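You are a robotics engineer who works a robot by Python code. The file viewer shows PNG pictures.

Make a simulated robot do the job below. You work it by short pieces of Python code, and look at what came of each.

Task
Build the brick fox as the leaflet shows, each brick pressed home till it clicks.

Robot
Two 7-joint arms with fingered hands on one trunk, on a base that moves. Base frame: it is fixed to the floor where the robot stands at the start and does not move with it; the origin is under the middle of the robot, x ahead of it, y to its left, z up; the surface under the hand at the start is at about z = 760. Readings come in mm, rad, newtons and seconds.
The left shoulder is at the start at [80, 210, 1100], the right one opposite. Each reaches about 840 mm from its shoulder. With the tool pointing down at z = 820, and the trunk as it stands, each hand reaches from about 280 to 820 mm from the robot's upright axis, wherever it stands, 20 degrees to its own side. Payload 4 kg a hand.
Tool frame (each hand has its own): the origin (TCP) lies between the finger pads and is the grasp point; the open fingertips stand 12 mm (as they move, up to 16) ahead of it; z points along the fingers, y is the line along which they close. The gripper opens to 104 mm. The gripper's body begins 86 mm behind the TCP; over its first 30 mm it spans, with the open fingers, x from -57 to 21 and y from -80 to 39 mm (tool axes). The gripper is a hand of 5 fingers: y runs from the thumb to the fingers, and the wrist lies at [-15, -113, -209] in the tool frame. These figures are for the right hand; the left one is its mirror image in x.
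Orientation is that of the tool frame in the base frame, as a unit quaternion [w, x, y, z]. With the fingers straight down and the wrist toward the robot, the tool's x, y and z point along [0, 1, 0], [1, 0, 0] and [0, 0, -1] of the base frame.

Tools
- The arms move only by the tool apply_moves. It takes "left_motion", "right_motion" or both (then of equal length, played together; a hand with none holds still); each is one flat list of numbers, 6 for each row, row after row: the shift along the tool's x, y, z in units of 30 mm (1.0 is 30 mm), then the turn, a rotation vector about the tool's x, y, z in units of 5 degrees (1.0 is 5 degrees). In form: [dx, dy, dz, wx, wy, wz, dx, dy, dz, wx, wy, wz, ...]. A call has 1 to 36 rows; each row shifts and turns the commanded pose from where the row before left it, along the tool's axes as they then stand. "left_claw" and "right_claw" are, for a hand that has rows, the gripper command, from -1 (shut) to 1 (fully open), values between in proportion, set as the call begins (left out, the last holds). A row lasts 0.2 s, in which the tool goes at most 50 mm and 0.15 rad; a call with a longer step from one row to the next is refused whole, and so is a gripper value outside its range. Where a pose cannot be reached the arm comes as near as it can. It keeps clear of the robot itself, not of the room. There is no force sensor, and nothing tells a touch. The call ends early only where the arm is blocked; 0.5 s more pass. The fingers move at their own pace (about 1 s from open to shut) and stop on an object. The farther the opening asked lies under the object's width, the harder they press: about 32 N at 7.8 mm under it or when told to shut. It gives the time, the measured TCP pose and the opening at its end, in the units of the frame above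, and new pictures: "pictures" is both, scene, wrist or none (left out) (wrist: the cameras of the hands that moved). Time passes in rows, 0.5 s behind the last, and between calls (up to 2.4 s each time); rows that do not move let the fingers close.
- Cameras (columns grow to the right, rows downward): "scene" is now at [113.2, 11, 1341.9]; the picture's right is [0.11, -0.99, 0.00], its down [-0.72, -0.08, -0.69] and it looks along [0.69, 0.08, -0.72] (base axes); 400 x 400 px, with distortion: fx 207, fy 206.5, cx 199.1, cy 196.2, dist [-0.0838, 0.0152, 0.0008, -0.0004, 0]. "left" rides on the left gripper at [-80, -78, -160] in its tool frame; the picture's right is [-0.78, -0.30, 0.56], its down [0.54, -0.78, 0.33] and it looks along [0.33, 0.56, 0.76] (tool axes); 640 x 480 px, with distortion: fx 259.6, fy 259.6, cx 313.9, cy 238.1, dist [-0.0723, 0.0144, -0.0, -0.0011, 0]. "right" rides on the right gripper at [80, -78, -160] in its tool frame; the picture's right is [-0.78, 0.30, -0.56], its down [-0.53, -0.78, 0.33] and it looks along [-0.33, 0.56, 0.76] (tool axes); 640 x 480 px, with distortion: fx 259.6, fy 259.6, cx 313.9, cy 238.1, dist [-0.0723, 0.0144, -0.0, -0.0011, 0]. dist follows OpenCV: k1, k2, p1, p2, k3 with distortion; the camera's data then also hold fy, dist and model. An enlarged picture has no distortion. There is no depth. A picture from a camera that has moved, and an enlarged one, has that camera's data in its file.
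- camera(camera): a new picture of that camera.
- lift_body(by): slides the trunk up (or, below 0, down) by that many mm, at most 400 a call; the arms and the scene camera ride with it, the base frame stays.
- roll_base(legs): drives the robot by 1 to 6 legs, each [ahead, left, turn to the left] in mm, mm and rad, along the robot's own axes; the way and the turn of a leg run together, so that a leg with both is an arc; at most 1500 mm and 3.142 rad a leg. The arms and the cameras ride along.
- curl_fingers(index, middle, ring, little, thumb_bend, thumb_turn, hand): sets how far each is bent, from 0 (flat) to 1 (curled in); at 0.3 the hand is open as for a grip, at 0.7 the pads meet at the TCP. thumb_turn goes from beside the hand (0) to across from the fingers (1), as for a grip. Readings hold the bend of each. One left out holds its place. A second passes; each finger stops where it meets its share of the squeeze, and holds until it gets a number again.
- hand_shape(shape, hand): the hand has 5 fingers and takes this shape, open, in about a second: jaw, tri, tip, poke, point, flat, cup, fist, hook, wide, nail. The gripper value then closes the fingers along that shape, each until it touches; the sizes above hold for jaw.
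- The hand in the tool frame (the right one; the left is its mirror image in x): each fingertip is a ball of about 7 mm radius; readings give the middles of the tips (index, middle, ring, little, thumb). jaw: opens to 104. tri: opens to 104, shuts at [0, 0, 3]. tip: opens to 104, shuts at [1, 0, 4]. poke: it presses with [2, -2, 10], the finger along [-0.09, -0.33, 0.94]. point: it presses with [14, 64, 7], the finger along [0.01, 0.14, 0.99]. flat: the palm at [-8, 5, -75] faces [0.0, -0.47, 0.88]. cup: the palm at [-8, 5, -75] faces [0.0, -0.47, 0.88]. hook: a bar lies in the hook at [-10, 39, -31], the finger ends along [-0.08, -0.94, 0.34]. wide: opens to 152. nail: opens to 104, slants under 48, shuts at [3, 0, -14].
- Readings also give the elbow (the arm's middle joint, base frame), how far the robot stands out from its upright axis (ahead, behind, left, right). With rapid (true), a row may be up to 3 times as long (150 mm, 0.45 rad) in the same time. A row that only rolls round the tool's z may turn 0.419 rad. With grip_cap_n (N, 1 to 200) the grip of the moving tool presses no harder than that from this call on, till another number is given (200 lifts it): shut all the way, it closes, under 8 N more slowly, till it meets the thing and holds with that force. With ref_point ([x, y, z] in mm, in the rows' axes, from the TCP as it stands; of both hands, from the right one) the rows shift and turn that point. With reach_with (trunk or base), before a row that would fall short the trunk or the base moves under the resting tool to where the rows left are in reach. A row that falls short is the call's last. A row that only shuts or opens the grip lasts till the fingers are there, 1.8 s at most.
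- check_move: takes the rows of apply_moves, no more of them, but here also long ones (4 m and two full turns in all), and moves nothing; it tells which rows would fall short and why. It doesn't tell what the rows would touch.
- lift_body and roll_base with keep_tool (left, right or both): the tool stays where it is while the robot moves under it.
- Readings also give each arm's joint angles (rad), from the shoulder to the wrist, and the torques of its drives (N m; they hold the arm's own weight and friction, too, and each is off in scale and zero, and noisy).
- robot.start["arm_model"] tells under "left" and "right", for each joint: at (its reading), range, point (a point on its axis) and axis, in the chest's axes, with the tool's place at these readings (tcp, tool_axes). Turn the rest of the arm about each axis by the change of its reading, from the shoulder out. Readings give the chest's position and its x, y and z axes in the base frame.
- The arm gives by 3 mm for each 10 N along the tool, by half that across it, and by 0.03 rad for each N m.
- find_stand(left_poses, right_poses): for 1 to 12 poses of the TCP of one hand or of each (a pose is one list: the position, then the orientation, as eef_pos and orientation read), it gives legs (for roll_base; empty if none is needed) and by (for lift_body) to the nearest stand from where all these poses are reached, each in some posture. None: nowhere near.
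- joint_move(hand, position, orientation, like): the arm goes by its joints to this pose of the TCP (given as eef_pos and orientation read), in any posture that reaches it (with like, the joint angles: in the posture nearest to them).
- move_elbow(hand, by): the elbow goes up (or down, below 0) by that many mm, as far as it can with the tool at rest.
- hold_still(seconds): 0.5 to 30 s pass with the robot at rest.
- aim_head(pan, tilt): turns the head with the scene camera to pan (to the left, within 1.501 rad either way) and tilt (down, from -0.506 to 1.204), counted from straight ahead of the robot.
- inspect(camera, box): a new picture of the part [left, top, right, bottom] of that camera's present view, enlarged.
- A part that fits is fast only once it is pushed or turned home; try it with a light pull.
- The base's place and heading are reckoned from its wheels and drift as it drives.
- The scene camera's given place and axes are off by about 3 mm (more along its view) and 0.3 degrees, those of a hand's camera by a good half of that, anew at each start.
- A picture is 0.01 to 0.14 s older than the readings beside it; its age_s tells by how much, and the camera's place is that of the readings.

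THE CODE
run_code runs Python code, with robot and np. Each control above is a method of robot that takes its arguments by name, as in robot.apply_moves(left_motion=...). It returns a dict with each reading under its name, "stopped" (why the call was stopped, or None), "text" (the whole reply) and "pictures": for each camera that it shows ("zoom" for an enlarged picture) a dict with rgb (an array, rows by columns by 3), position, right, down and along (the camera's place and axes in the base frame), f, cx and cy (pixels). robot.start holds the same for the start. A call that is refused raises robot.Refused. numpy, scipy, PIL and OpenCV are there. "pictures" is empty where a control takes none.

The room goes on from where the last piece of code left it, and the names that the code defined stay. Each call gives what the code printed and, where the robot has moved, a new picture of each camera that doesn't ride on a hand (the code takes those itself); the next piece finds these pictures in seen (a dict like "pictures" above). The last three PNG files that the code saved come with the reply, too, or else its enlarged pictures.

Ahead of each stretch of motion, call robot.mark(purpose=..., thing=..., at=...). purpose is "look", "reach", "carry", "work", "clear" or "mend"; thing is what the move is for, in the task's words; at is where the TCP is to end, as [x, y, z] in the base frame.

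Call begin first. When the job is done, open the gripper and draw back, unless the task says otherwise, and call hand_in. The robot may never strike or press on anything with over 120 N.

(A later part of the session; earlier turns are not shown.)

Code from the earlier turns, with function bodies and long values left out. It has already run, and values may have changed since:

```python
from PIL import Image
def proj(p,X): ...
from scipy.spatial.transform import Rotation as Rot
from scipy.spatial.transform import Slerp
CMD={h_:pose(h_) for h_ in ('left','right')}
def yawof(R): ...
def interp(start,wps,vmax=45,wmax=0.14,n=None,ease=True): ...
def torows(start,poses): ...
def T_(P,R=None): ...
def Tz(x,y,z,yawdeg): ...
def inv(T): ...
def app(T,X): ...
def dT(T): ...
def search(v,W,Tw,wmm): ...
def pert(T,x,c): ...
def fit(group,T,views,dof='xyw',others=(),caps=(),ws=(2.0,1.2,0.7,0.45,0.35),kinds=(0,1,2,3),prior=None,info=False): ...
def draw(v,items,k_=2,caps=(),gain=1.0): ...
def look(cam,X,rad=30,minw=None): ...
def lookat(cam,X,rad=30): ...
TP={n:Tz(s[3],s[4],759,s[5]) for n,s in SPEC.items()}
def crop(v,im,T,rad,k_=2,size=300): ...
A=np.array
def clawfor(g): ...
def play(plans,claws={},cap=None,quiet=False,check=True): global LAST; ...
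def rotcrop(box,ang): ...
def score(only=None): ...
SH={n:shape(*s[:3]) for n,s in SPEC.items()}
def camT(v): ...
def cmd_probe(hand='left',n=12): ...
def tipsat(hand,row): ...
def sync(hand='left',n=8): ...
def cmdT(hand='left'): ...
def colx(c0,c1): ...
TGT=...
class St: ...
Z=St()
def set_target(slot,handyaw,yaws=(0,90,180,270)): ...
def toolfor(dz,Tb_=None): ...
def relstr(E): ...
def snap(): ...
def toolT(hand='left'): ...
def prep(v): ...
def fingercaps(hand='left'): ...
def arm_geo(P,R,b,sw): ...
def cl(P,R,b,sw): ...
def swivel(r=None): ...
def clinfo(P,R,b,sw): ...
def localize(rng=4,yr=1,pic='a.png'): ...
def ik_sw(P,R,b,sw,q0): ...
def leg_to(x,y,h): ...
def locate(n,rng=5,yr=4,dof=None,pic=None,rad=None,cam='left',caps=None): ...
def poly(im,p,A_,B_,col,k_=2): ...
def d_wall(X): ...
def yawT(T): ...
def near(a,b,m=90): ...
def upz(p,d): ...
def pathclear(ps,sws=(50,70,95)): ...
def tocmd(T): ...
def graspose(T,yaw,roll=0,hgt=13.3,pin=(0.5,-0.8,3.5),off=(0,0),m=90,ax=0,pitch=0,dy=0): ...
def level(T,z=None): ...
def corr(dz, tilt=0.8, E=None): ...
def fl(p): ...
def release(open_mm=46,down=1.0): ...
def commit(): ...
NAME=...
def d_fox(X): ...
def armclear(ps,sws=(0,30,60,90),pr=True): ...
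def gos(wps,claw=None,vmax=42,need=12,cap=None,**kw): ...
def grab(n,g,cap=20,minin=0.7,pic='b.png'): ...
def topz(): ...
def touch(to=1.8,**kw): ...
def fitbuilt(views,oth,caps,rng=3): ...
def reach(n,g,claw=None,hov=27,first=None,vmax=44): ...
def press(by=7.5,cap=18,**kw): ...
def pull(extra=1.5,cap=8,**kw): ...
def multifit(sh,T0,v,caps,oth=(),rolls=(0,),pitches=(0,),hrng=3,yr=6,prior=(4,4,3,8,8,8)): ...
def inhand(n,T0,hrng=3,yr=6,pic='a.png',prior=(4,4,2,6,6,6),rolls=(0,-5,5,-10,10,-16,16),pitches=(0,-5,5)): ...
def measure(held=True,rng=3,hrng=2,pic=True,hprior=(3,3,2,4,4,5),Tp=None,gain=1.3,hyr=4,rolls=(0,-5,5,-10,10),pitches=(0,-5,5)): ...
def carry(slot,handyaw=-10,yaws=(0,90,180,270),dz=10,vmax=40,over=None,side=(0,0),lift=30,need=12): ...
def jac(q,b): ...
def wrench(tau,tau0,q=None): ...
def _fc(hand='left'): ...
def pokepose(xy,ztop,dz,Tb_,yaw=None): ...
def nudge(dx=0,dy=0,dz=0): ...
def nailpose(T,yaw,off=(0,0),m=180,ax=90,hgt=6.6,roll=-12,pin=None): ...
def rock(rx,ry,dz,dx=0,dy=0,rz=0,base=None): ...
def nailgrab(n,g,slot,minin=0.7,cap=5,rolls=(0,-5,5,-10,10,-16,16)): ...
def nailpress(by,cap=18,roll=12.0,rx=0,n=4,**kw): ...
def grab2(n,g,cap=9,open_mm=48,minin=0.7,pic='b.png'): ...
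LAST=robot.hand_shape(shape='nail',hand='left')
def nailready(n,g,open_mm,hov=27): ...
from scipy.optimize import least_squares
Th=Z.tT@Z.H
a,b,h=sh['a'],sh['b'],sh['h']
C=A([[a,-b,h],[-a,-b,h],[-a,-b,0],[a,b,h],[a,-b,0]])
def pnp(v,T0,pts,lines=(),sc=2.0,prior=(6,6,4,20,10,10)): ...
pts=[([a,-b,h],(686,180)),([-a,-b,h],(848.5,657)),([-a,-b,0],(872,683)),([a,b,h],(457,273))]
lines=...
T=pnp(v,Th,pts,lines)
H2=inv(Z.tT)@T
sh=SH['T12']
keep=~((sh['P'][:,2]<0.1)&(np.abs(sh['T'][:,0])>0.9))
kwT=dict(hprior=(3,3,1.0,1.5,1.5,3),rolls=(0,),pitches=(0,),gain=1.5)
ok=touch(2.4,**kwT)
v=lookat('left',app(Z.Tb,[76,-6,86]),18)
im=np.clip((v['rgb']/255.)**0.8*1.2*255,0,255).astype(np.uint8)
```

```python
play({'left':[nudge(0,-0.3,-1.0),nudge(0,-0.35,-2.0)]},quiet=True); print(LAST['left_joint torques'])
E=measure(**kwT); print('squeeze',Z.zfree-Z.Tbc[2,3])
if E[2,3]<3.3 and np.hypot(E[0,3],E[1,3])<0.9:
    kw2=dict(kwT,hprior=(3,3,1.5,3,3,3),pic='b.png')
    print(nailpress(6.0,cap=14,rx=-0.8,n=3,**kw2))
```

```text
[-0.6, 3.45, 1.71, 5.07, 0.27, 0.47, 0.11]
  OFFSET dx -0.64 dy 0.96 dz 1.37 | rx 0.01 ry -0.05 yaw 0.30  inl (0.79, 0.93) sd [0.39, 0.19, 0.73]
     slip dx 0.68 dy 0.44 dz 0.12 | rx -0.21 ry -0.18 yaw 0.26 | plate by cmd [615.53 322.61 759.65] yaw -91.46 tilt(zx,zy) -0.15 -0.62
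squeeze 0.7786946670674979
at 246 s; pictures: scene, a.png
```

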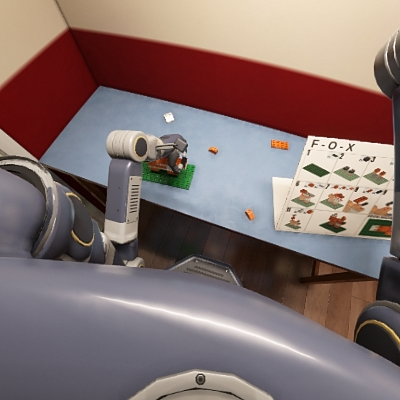

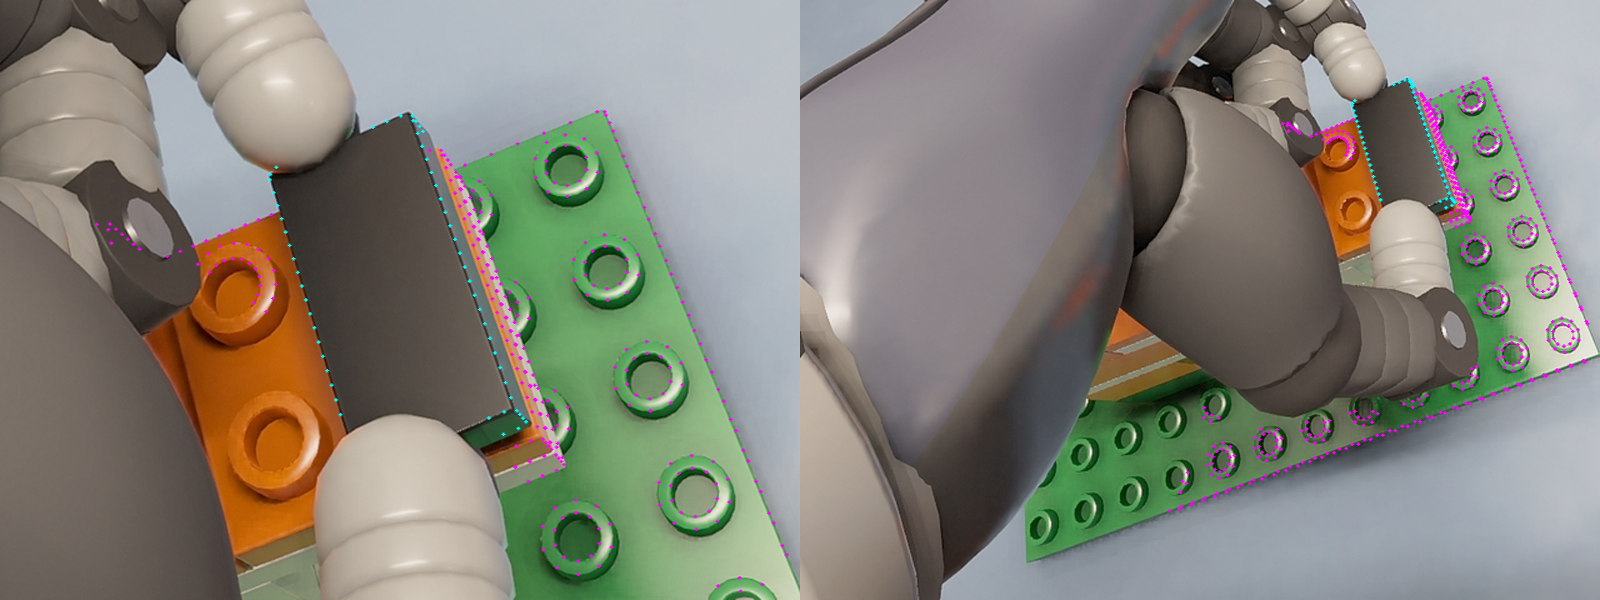

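```python
v=lookat('left',app(Z.Tb,[74,-2,88]),18); im=np.clip((v['rgb']/255.)**0.8*1.2*255,0,255).astype(np.uint8); Image.fromarray(im).resize((1280,960),Image.LANCZOS).save('b.png')
print(Z.Tl.round(1)); Th=Z.Th
print(proj(v,app(Th,C))*2)
```

```text
[[ 0.  -1.   0.  72. ]
 [ 1.   0.   0.   0. ]
 [ 0.   0.   1.  83.2]
 [ 0.   0.   0.   1. ]]
[[612.50980884 154.43625615]
 [779.1391028  626.61655743]
 [801.3089991  653.06371187]
 [384.55181969 248.55997265]
 [637.19944308 191.13506738]]
at 246 s; pictures: b.png
```

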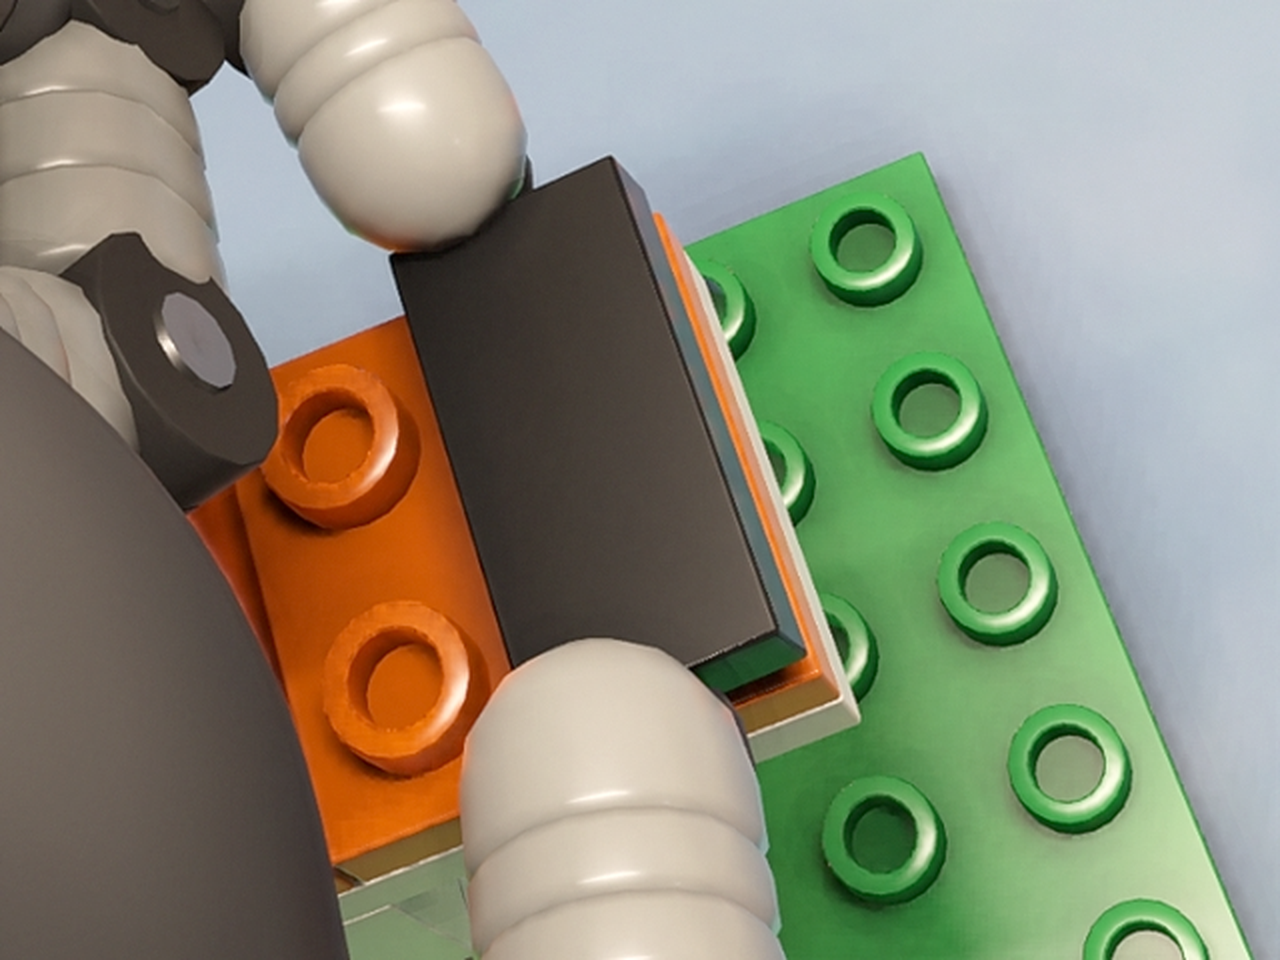

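```python
def setpose(T,held=True):
    Z.Th=T
    if held: Z.H=inv(Z.tT)@T
    Z.E=inv(Z.Tb@T_(Z.Tl[:3,3]))@T@inv(T_([0,0,0],Z.Tl[:3,:3])); print('OFFSET',relstr(Z.E))
pts=[([a,-b,h],(611,155)),([-a,-b,h],(776,627)),([-a,-b,0],(807,655)),([a,b,h],(389,255)),([a,-b,0],(645,194))]
lines=[(([a,b,h],[-a,b,h]),(511,666)),(([-a,-b,h],[-a,b,h]),(690,666)),(([-a,-b,0],[-a,b,0]),(725,693))]
T=pnp(v,Z.Th,pts,lines); setpose(T)
# check of the snout's corners by the plate fit
print(proj(v,app(Z.Tb,A([[79.75,-15.75,82.95],[79.75,15.75,82.95],[48.25,-15.75,82.95],[79.75,-15.75,70.4]])))*2+0.5)
T2=fit(SH['T12full'],T,[v],'xyzuvw',caps=fingercaps(),prior=(3,3,3,6,6,4),ws=(0.4,0.3,0.3)); print(relstr(inv(Z.Tb@T_(Z.Tl[:3,3]))@T2@inv(T_([0,0,0],Z.Tl[:3,:3]))),fit.q)
```

```text
res [ 1.1  0.4  0.9  0.7  0.6  0.1 -0.1  1.3 -0.2 -1.  -1.4 -0.5 -1.7] sd [0.26 0.27 0.52 0.42 0.61 0.25]
OFFSET dx -0.04 dy -0.05 dz 2.91 | rx -1.75 ry -4.02 yaw 0.38
[[821.8530357  673.01111338]
 [659.10570188 210.30831796]
 [330.80711278 863.31424804]
 [861.87983477 721.28823394]]
dx -0.01 dy -0.09 dz 3.23 | rx -1.38 ry -3.63 yaw 0.52 {'n': 77, 'inl': 0.99, 'med': 0.009, 'sd': [0.47, 0.17, 0.9, 0.99, 1.29, 0.28]}
at 246 s; pictures: none, as the robot has not moved
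```

```python
SH['T12']=SH['T12full']
kw2=dict(hprior=(3,3,3,4,4,3),rolls=(0,),pitches=(0,),gain=1.5)
Z.H=inv(Z.tT)@T2
print(nailpress(7.5,cap=14,rx=0,n=4,**kw2))
v=lookat('left',app(Z.Tb,[74,-2,86]),18); im=np.clip((v['rgb']/255.)**0.8*1.2*255,0,255).astype(np.uint8); Image.fromarray(im).resize((1280,960),Image.LANCZOS).save('b.png')
```

```text
roll now 18.6 turn [-0.2  7.3  0. ]
press, torques [-1.18, 2.71, 1.5, 2.16, 0.04, 0.07, 0.13]
  OFFSET dx 0.04 dy 0.22 dz 0.06 | rx -0.25 ry -0.80 yaw 1.20  inl (0.86, 0.99) sd [0.47, 0.28, 0.9]
     slip dx 1.83 dy -0.66 dz -0.76 | rx -4.53 ry -0.53 yaw 0.36 | plate by cmd [616.25 322.02 754.47] yaw -91.67 tilt(zx,zy) 0.55 -0.64
  squeeze of the arm 6.0 mm gap 24.1
True
at 247 s; pictures: scene, a.png, b.png
```

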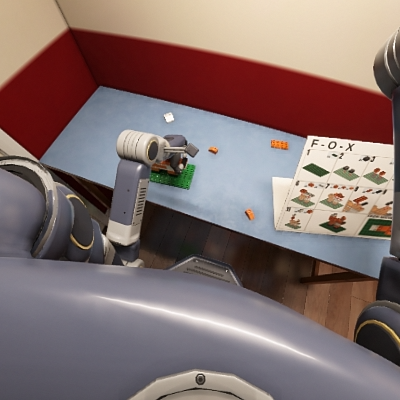

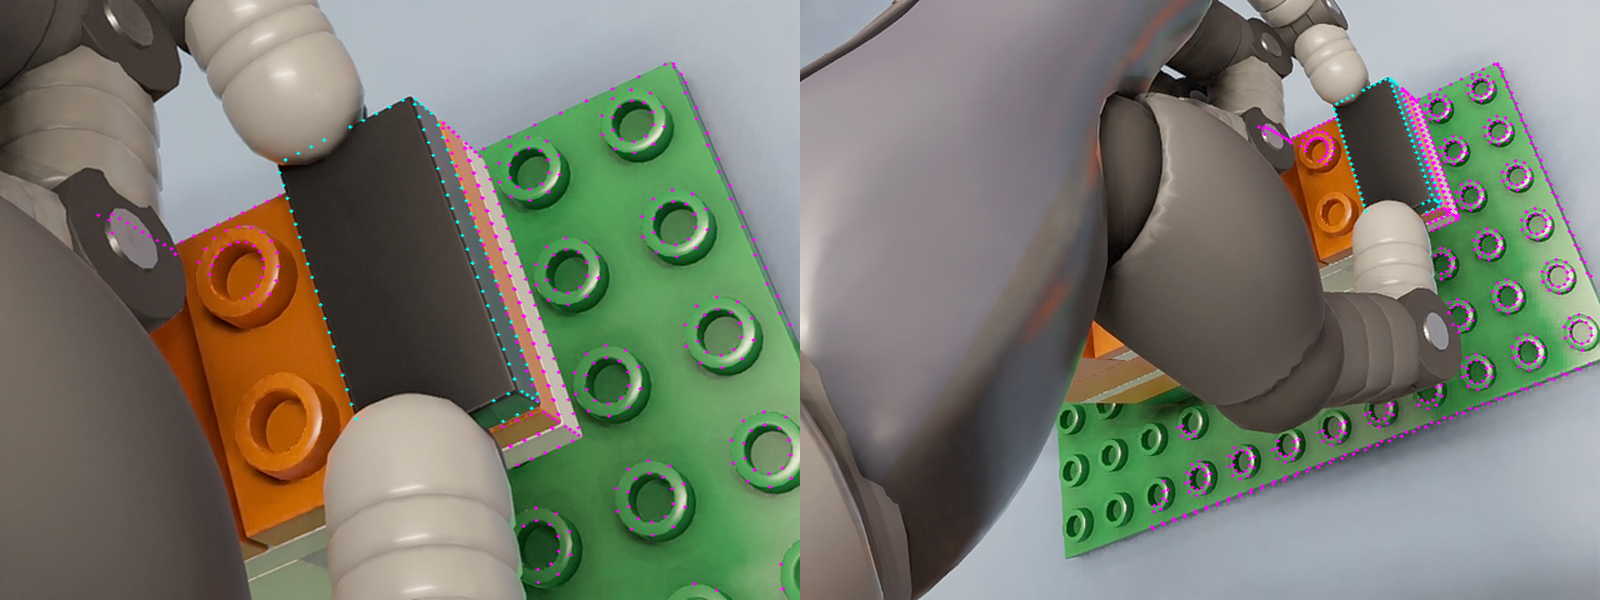

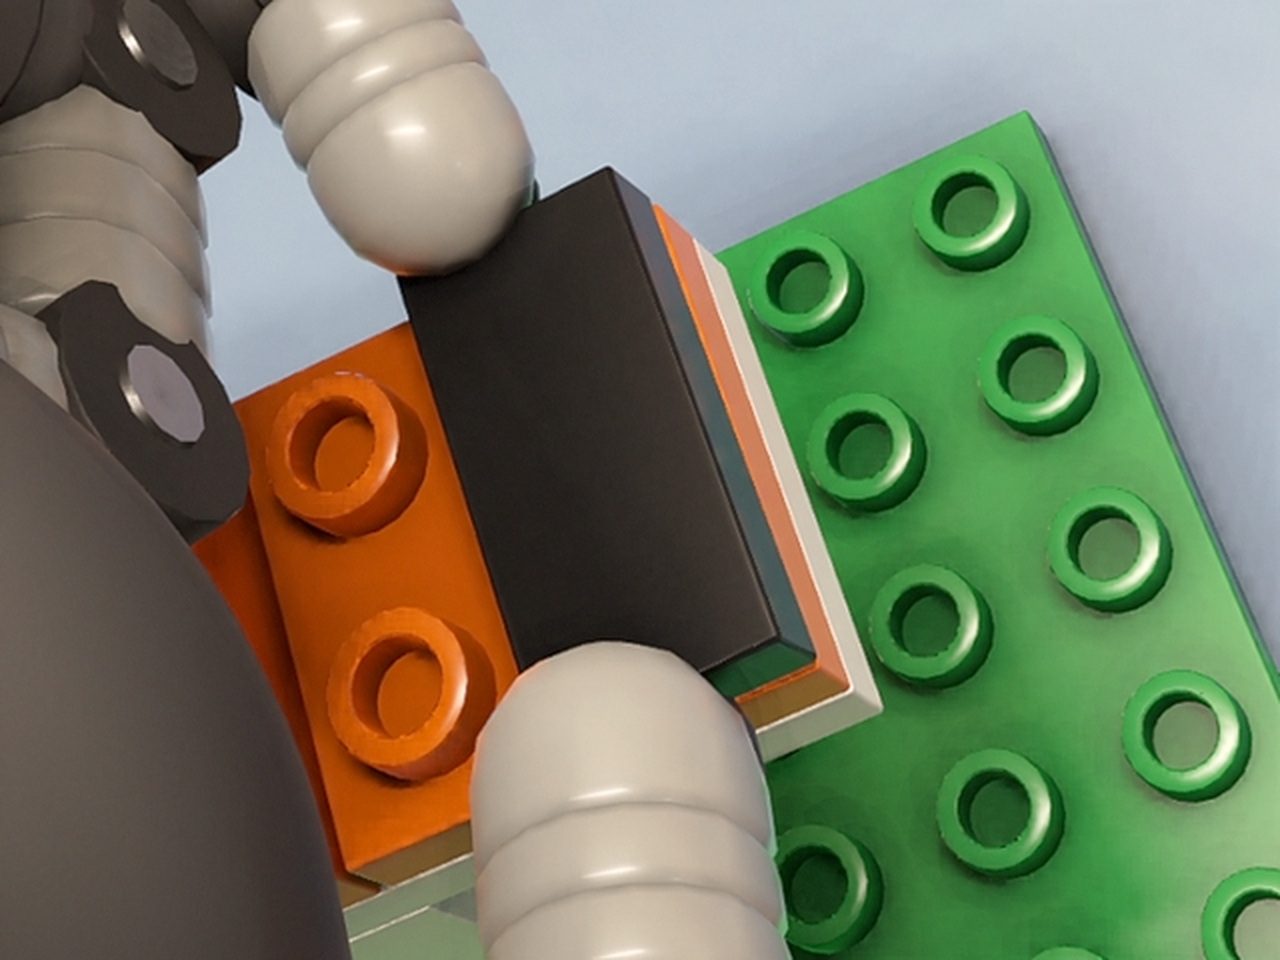

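```python
play({'left':[rock(-0.5,0.6,-1.4,dx=0.3,rz=-0.8),rock(-1.0,1.2,-2.8,dx=0.5,rz=-1.6)]},quiet=True); print(LAST['left_joint torques'])
E=measure(**kw2); print('squeeze',Z.zfree-Z.Tbc[2,3],LAST['left_finger_gap'])
def peek(X,rad=18,f='b.png',g=1.2,Tb_=None):
    v=lookat('left',app(Z.Tb if Tb_ is None else Tb_,X),rad); im=np.clip((v['rgb']/255.)**0.8*g*255,0,255).astype(np.uint8); Image.fromarray(im).resize((1280,960),Image.LANCZOS).save(f); return v
v=peek([74,-2,86])
```

```text
[-1.59, 1.75, 0.96, 0.11, -0.01, 0.14, 0.09]
  OFFSET dx -0.01 dy 0.30 dz -0.46 | rx -0.79 ry 0.87 yaw 0.99  inl (0.87, 1.0) sd [0.47, 0.29, 0.89]
     slip dx -0.00 dy -0.40 dz 0.53 | rx 0.25 ry -0.50 yaw 1.43 | plate by cmd [616.20 320.80 752.48] yaw -91.62 tilt(zx,zy) 0.47 -0.46
squeeze 7.949936007827773 24.5
at 247 s; pictures: scene, a.png, b.png
```

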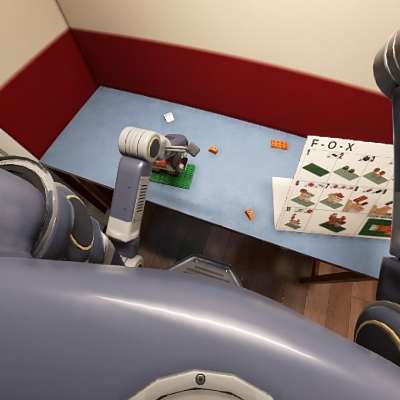

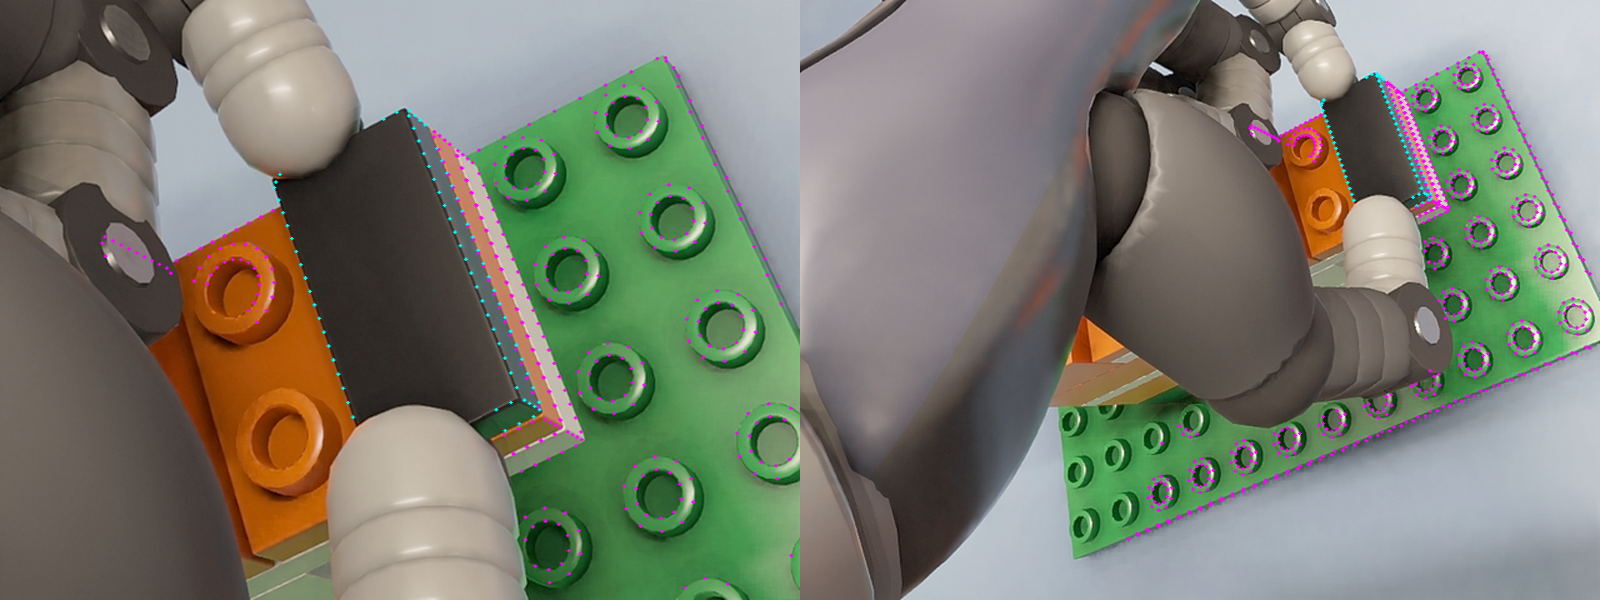

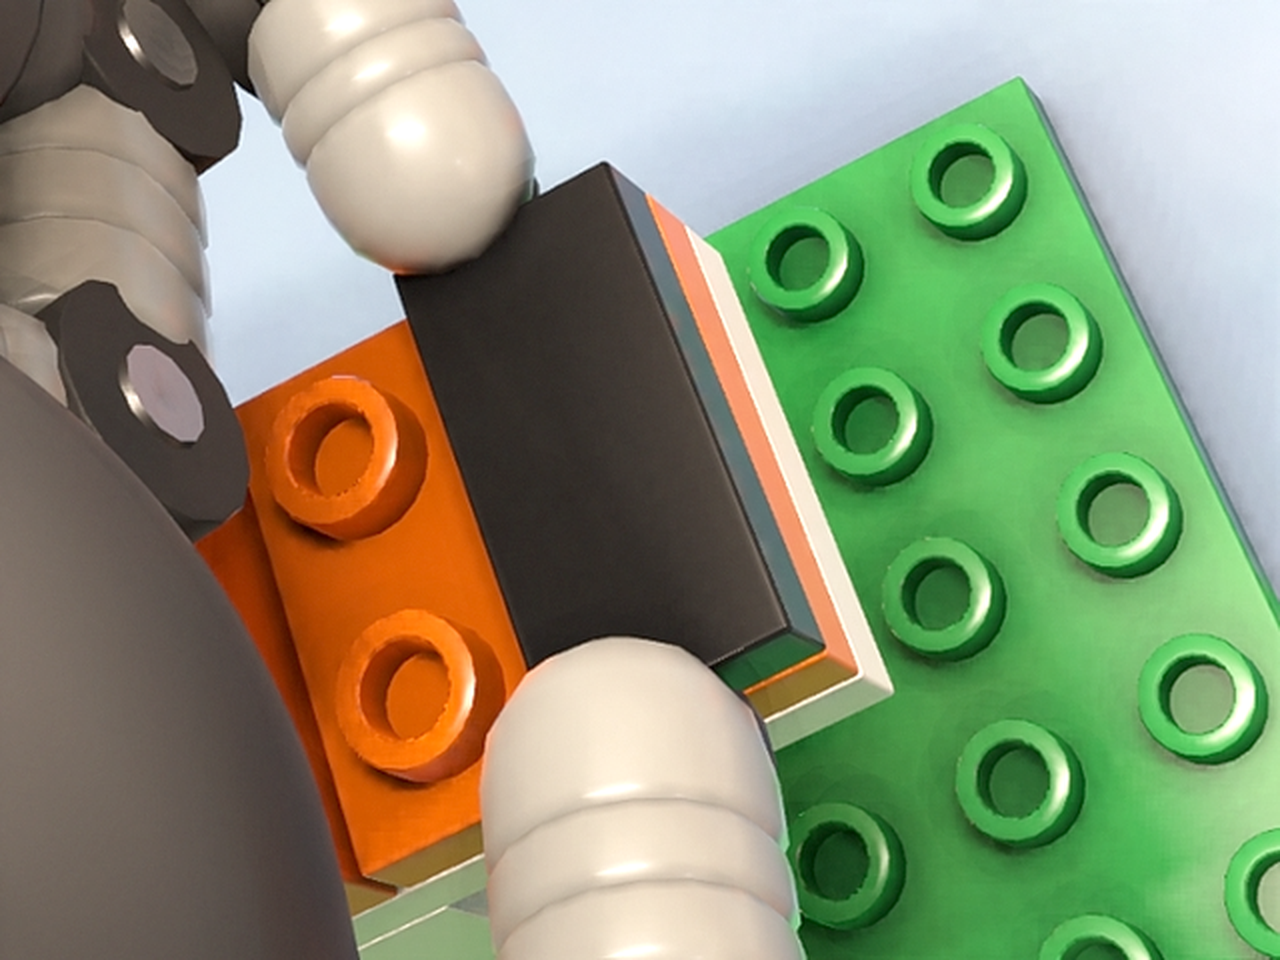

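```python
ok=pull(extra=0.5,cap=6,**kw2); print(ok, LAST['left_joint torques'],LAST['left_finger_gap'])
v=peek([74,-2,86])
print(dT(TP['P24']),dT(TP['E1']),dT(TP['E2']),dT(TP['S1']))
```

```text
pull
  OFFSET dx -0.01 dy 0.15 dz -0.26 | rx -0.97 ry 1.11 yaw 0.66  inl (0.88, 1.0) sd [0.47, 0.29, 0.89]
     slip dx -0.04 dy 0.47 dz -0.58 | rx 0.17 ry -0.43 yaw -0.38 | plate by cmd [617.23 321.15 760.08] yaw -91.68 tilt(zx,zy) -0.11 -0.37
True [-1.11, 4.08, 1.57, 6.05, 0.21, 0.91, 0.19] 24.6
[820.23 -68.17 759.50] yaw 91.21 tilt(zx,zy) 0.00 0.00 [691.16 371.19 759.00] yaw 0.00 tilt(zx,zy) 0.00 0.00 [619.54 459.61 759.60] yaw 0.00 tilt(zx,zy) 0.00 0.00 [739.75 175.30 759.60] yaw 67.42 tilt(zx,zy) 0.00 0.00
at 248 s; pictures: scene, a.png, b.png
```

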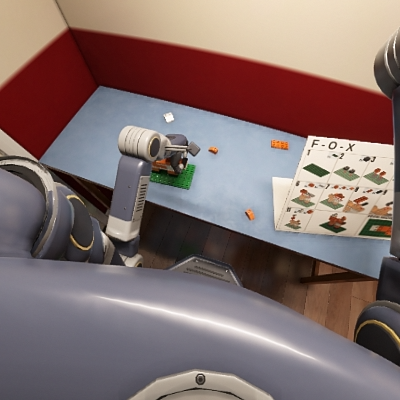

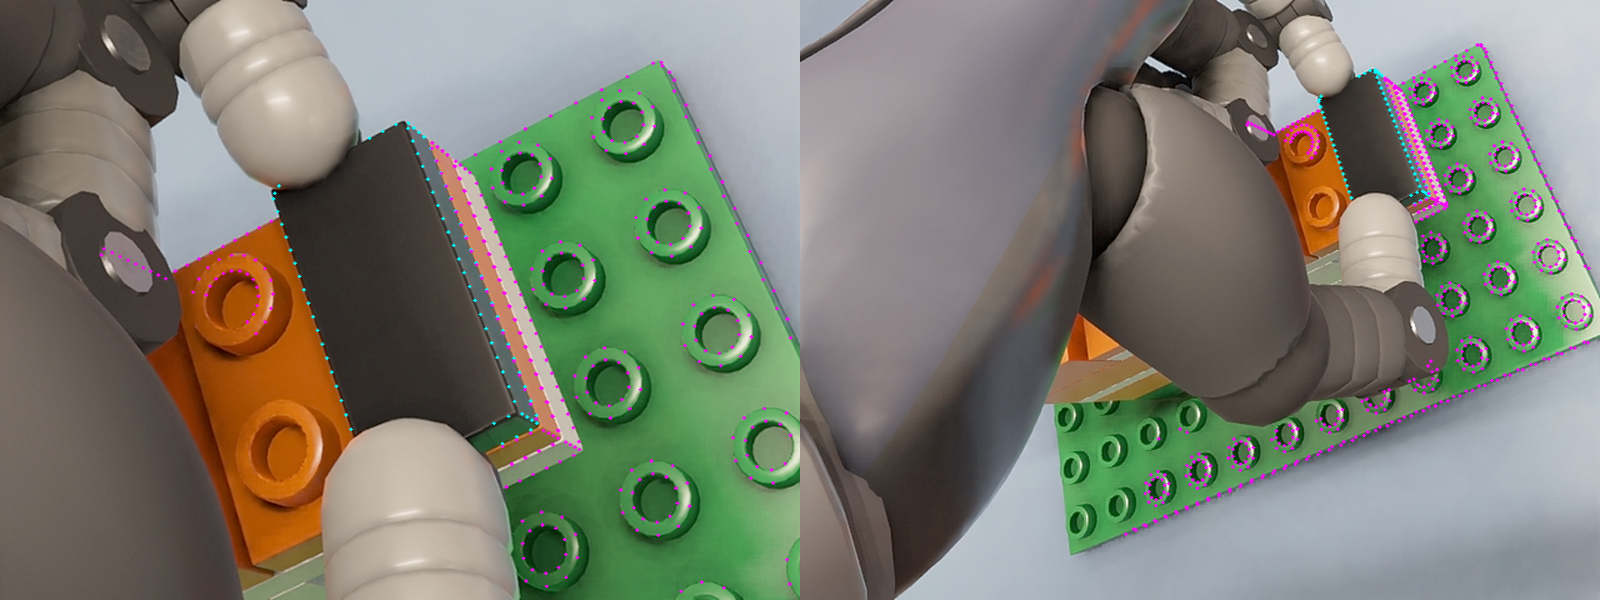

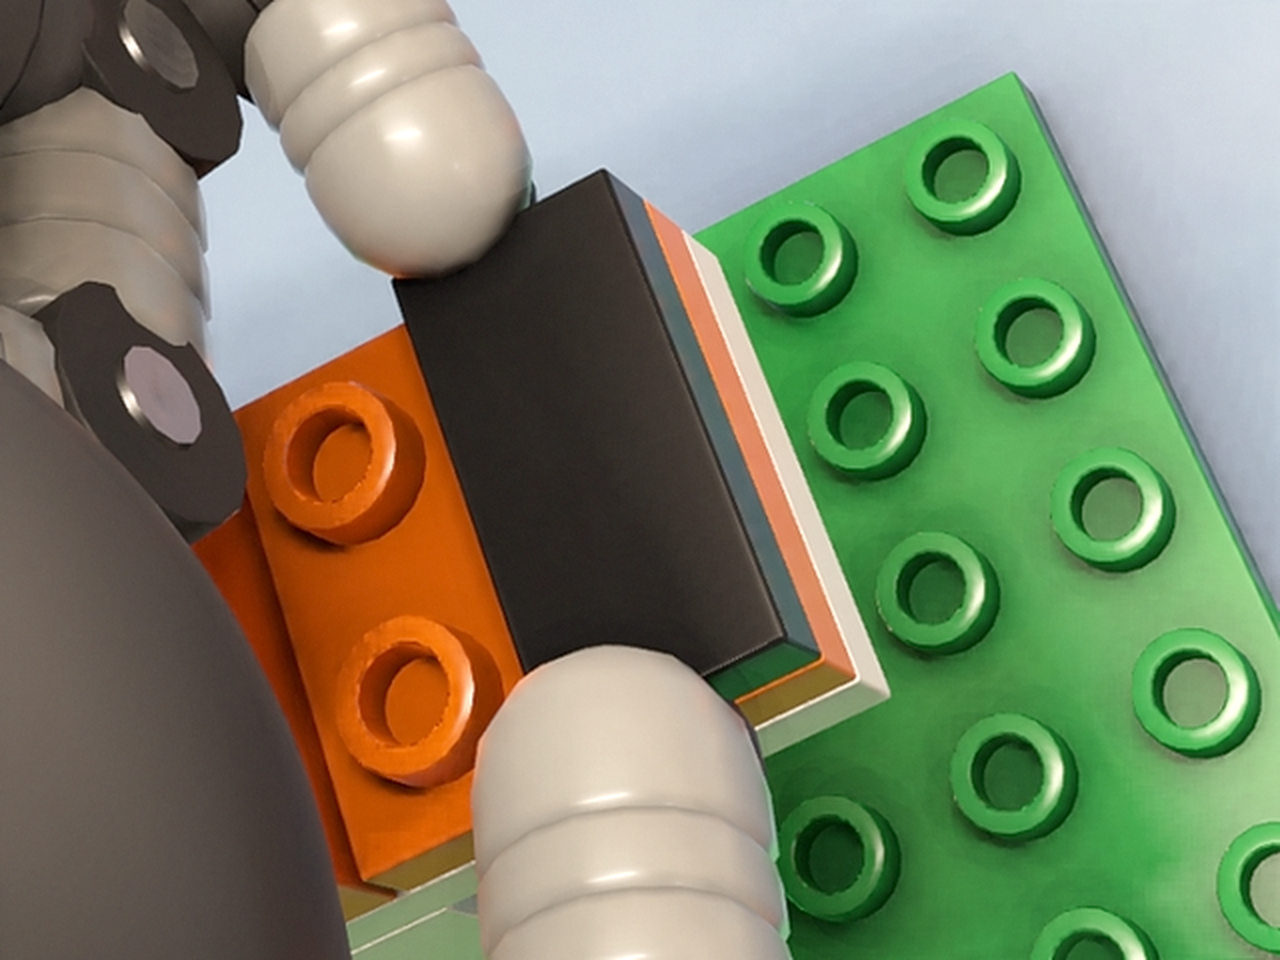

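```python
def chk(wps,start=None,vmax=44):
    st=CMD['left'] if start is None else start
    ps=interp(st,wps,vmax=vmax); armclear(ps)
    allp=ps if start is None else [start]+ps
    sub=allp[::max(1,int(np.ceil(len(allp)/30)))]+[allp[-1]]
    t=robot.check_move(left_motion=torows(CMD['left'],sub))['text']; print(len(ps),t[:500]); return ps
g=nailpose(TP['P24'],0); print(g[0],yawof(g[1]))
P0,R0=CMD['left']
ps=chk([upz(CMD['left'],36),(g[0]+[-60,120,110],g[1]),upz(g,34),g])
print(robot.start['arm_model']['left'])
```

```text
[822.08922815 -68.69460437 751.93703105] 1.2133300142818373
  clear fox/leaflet/wall/left wall [ 75.  37.  25. 165.]
15 every row is in reach
left fingertips at the last pose, as now bent (base frame): [[840.0, -66.0, 767.0], [819.0, -47.0, 809.0], [817.0, -29.0, 812.0], [814.0, -17.0, 815.0], [799.0, -67.0, 768.0]]
{'at': [1.15558, 1.31895, -0.5716, 1.91148, 1.22138, -2.01341, 0.36268], 'range': [[-1.8675, 1.8675], [-1.15192, 2.16421], [-2.56563, 2.56563], [0.03491, 2.56563], [-2.86234, 2.86234], [-2.00713, 2.00713], [-3.00197, 3.00197]], 'point': [[77.1, 208.3, 70.6], [77.2, 208.4, 0.6], [112.5, 288.2, -21.6], [183.1, 474.9, -89.8], [211.5, 427.4, -8.8], [295.9, 361.6, 164.9], [338.3, 361.8, 109.1]], 'axis': [[-0.0025, -0.0015, 1.0], [0.915, -0.4034, 0.0017], [-0.3913, -0.8865, 0.2468], [0.7165, -0.4618, -0.5229], [-0.4136, 0.3224, -0.8515], [-0.2825, -0.9345, -0.2166], [-0.605, -0.0016, 0.7962]], 'slides': [False, False, False, False, False, False, False], 'tcp': [410.2, 347.1, -43.9], 'tool_axes': [[0.0, 1.0, 0.002], [1.0, 0.0, 0.004], [0.004, 0.002, -1.0]]}
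at 248 s; pictures: scene
```

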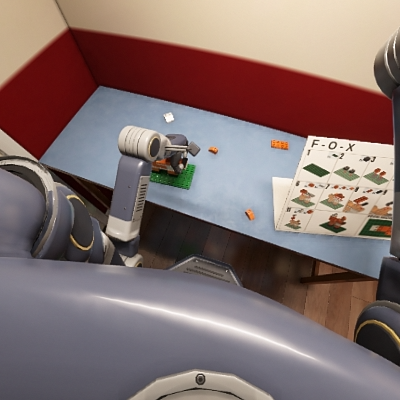

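```python
Hn=inv(T_(*g))@TP['P24']
for y in (90,270):
    T=Z.Tb0@Tz(*TGT['brow'],y)@inv(Hn); h_=(T[:3,3].copy(),T[:3,:3].copy()); print('part yaw',y,'hand yaw',yawof(h_[1]),h_[0])
    sl=Slerp([0,1],Rot.from_matrix([g[1],h_[1]]))
    wp=[upz(CMD['left'],36),(g[0]+[-60,120,110],g[1]),upz(g,34),(g[0]+[-60,120,125],sl(0.2).as_matrix()),upz(h_,30),h_]
    try: ps=chk(wp)
    except Exception as e: print(e)
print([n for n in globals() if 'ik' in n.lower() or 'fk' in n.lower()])
```

```text
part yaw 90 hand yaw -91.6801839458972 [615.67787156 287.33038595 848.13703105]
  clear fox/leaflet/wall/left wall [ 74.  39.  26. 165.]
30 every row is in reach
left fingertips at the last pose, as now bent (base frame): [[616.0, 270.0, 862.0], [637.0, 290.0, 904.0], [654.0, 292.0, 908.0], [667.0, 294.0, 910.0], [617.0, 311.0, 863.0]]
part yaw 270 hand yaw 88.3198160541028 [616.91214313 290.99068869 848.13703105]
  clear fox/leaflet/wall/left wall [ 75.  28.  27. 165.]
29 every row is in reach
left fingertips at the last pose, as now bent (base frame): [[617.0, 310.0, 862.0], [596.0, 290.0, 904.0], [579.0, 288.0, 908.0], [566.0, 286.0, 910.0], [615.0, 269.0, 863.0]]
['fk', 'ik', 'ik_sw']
at 248 s; pictures: scene
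```

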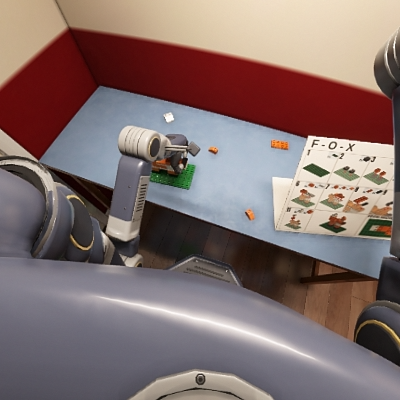

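```python
release(43,down=0.5); commit()
g=nailpose(TP['P24'],0)
robot.mark(purpose='reach',thing=NAME['P24'],at=fl(g[0]))
P0,R0=CMD['left']
gos([(P0+[1,-1,32],R0),(P0+[75,-65,30],g[1]),(g[0]+[-18,75,62],g[1]),upz(g,32)],vmax=44,need=20); snap()
TP['P24']=locate('P24',rng=8,yr=6,dof='xyzw',pic='a.png')
```

```text
clear fox/leaflet/wall/left wall [ 76.  40.  25. 166.]
left t 253.6 P [823.1 -69.  784. ] yaw 1.1 P-cmd [ 1.  -0.3  0.1] rot err [-0.03 -0.03 -0.13] gap 43.5 stopped None 
   q [-0.379, 1.005, -0.688, 0.583, 0.11, -0.93, 1.094] elbow [506.6, 218.1, 996.7] chest z 1168.4
P24 [819.29 -68.82 758.85] yaw 91.23 tilt(zx,zy) 0.00 0.00 inl 0.92 n 350 moved [-0.9 -0.6 -0.6]
at 254 s; pictures: scene, a.png
```

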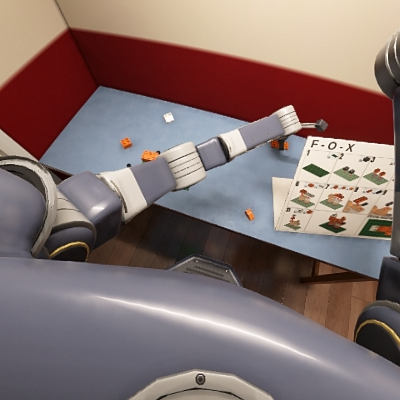

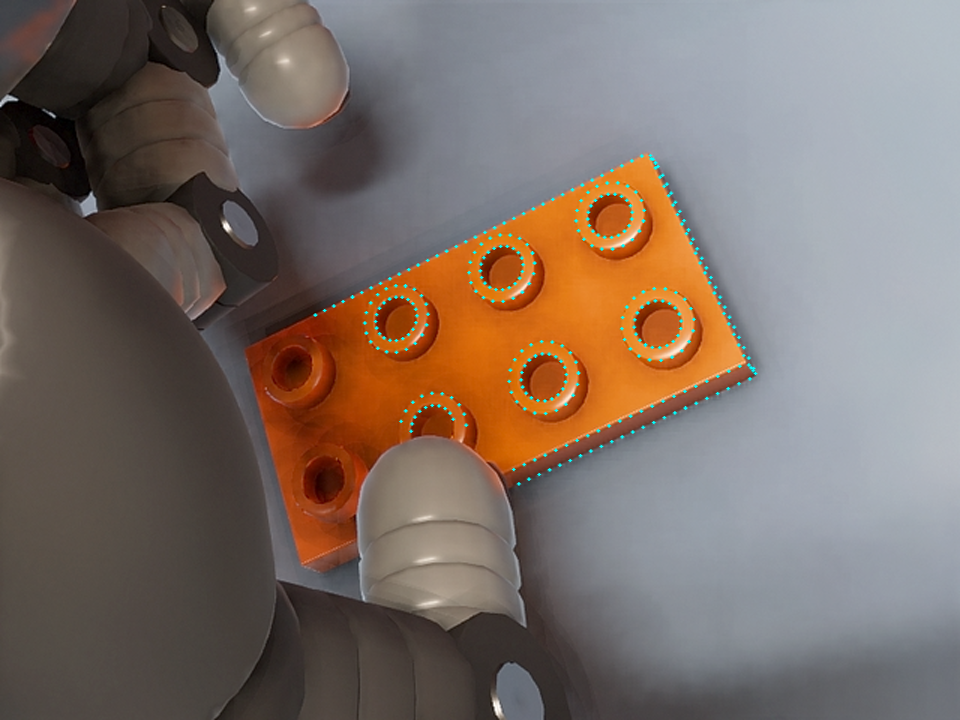

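```python
g=nailpose(tocmd(TP['P24']),0)
nailgrab('P24',g,'brow')
Z.Tb=Z.Tb0.copy(); set_target('brow',-92,(90,270)); h_=toolfor(11,level(Z.Tb0,759.6)); print(h_[0],yawof(h_[1]))
P0,R0=CMD['left']; sl=Slerp([0,1],Rot.from_matrix([R0,h_[1]]))
gos([(P0+[-4,14,32],sl(0.02).as_matrix()),(P0+[-50,125,98],sl(0.3).as_matrix()),(h_[0]+[40,-62,32],sl(0.85).as_matrix()),(h_[0]+[3,-4,20],h_[1]),h_],vmax=40,need=20)
E=measure()
```

```text
left t 256.4 P [821.1 -67.1 753.4] yaw 1.4 P-cmd [0.7 0.8 2.1] rot err [-0.11 -0.07  0.05] gap 27.4 stopped None 
   q [-0.41, 0.995, -0.686, 0.482, 0.089, -0.836, 1.129] elbow [502.8, 211.5, 993.3] chest z 1169.7
gap 27.4
  held [819.91 -69.83 758.83] yaw 91.56 tilt(zx,zy) 0.15 -0.59 inl 0.93 in tool [-1.81 -2.22 -5.93] tips [[-2.7, 18.8, -13.9], [8.3, -3.1, -52.1], [-1.9, -23.4, -14.7]]
  held [819.39 -67.75 779.94] yaw 90.78 tilt(zx,zy) -3.58 -5.55 inl 0.96 in tool [-0.74 -3.03 -3.87] tips [[-1.6, 19.3, -14.5], [9.2, -3.8, -54.3], [-1.5, -23.8, -14.9]]
gap 26.4
[615.79224069 286.33086678 862.54813746] -90.75988133802007
  clear fox/leaflet/wall/left wall [ 72.  40.  30. 182.]
left t 261.6 P [615.2 286.2 864.1] yaw -90.4 P-cmd [-0.6 -0.1  1.6] rot err [-0.18  0.11  0.36] gap 25.5 stopped None 
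   q [0.894, 0.857, -1.042, 1.426, 1.443, -1.862, -0.962] elbow [422.8, 486.7, 962.9] chest z 1171.1
  OFFSET dx -0.93 dy -1.61 dz 10.39 | rx 5.37 ry 1.03 yaw 0.76  inl (0.75, 0.97) sd [0.06, 0.15, 0.32]
     slip dx 0.26 dy -0.81 dz -1.57 | rx 1.36 ry -5.78 yaw -0.54 | plate by cmd [620.53 320.00 758.87] yaw -92.96 tilt(zx,zy) -0.42 -0.38
at 262 s; pictures: scene, b.png, a.png
```

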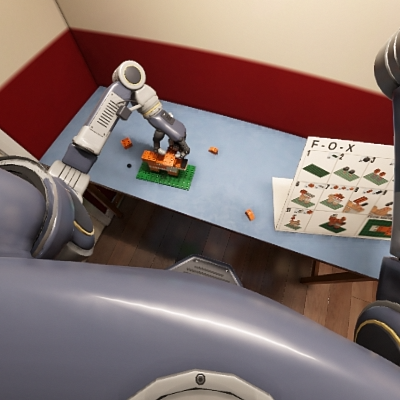

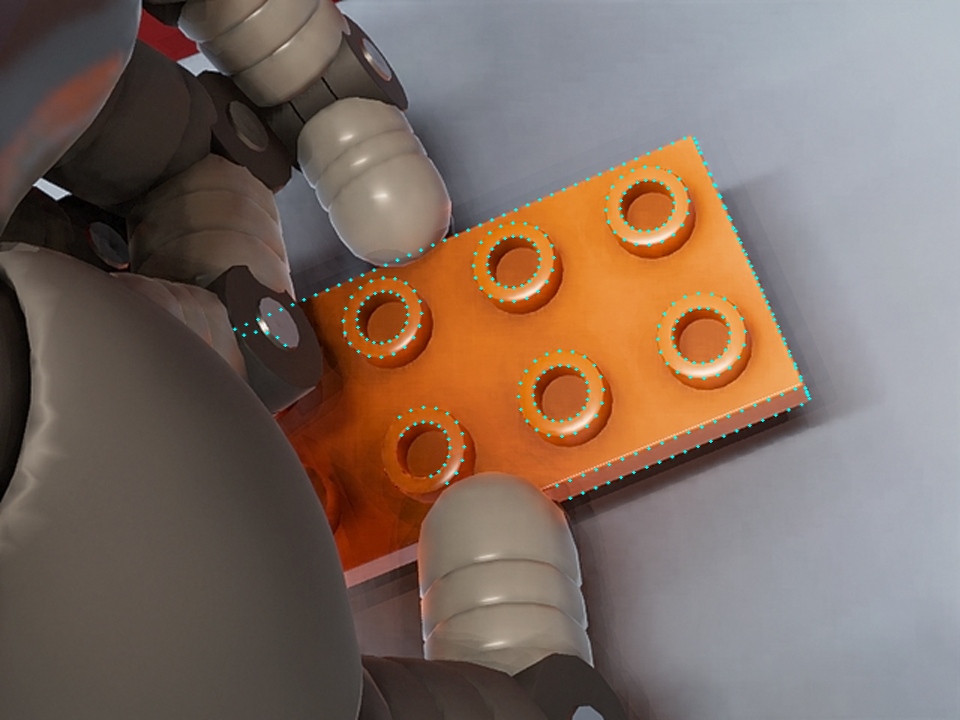

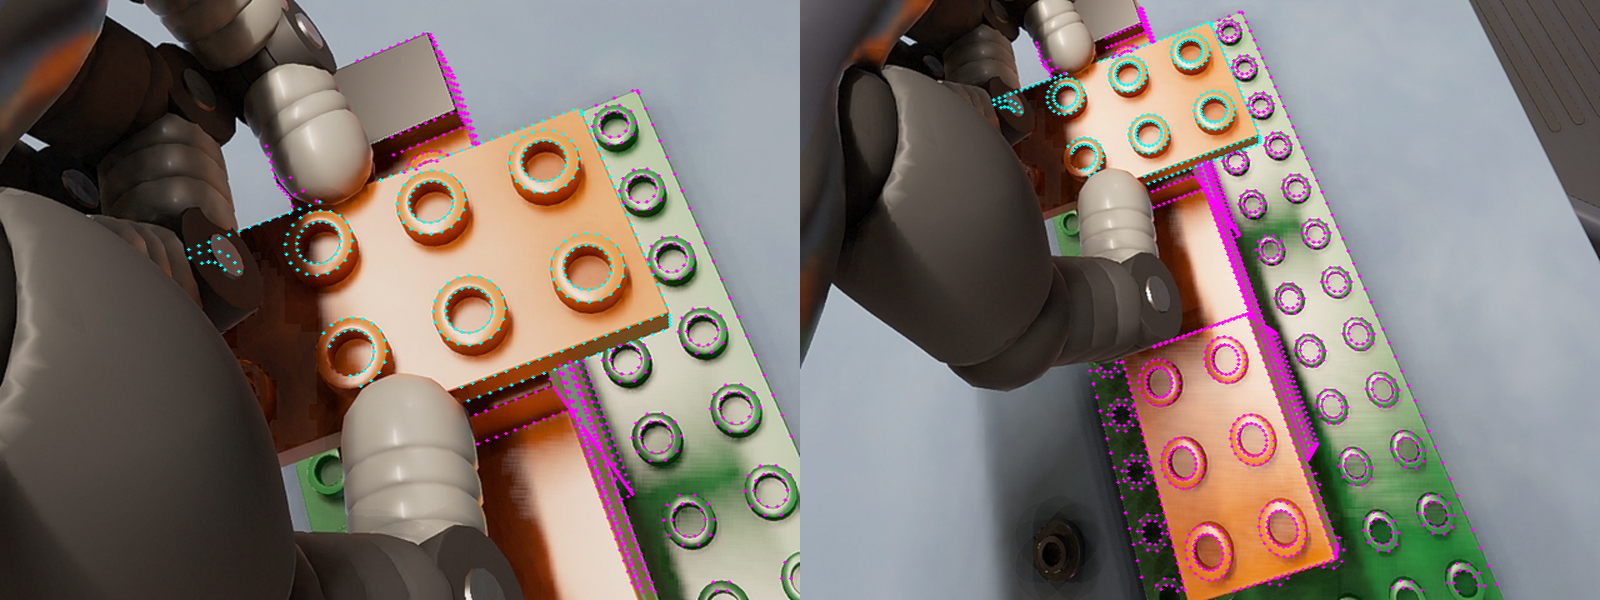

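```python
play({'left':[corr(8.5,tilt=0.6),corr(6.3,tilt=1.0)]},quiet=True)
E=measure()
if np.hypot(E[0,3],E[1,3])<1.5:
    robot.mark(purpose='work',thing='press '+NAME[Z.n]+' home',at=fl(corr(0)[0])); Z.zfree=Z.Tbc[2,3]
    play({'left':[corr(4.6),corr(2.3)]},quiet=True); print(LAST['left_joint torques'])
    E=measure(pic='b.png'); print('squeeze',Z.zfree-Z.Tbc[2,3])
```

```text
OFFSET dx 0.14 dy 0.41 dz 5.45 | rx 1.11 ry 0.23 yaw 0.10  inl (0.74, 0.98) sd [0.07, 0.15, 0.31]
     slip dx 0.18 dy -0.06 dz -0.21 | rx 0.18 ry -1.24 yaw 0.29 | plate by cmd [620.42 319.96 759.47] yaw -92.80 tilt(zx,zy) -0.56 -0.32
[-0.3, 10.68, 5.42, 3.1, 0.74, -0.15, 0.08]
  OFFSET dx 0.16 dy 0.02 dz 2.82 | rx 0.15 ry 0.28 yaw 0.07  inl (0.73, 0.97) sd [0.07, 0.16, 0.31]
     slip dx -0.01 dy 0.01 dz 0.18 | rx 0.17 ry 0.44 yaw 0.07 | plate by cmd [619.75 320.03 759.09] yaw -92.81 tilt(zx,zy) -0.19 -0.28
squeeze 0.38414134218885465
at 263 s; pictures: scene, a.png, b.png
```

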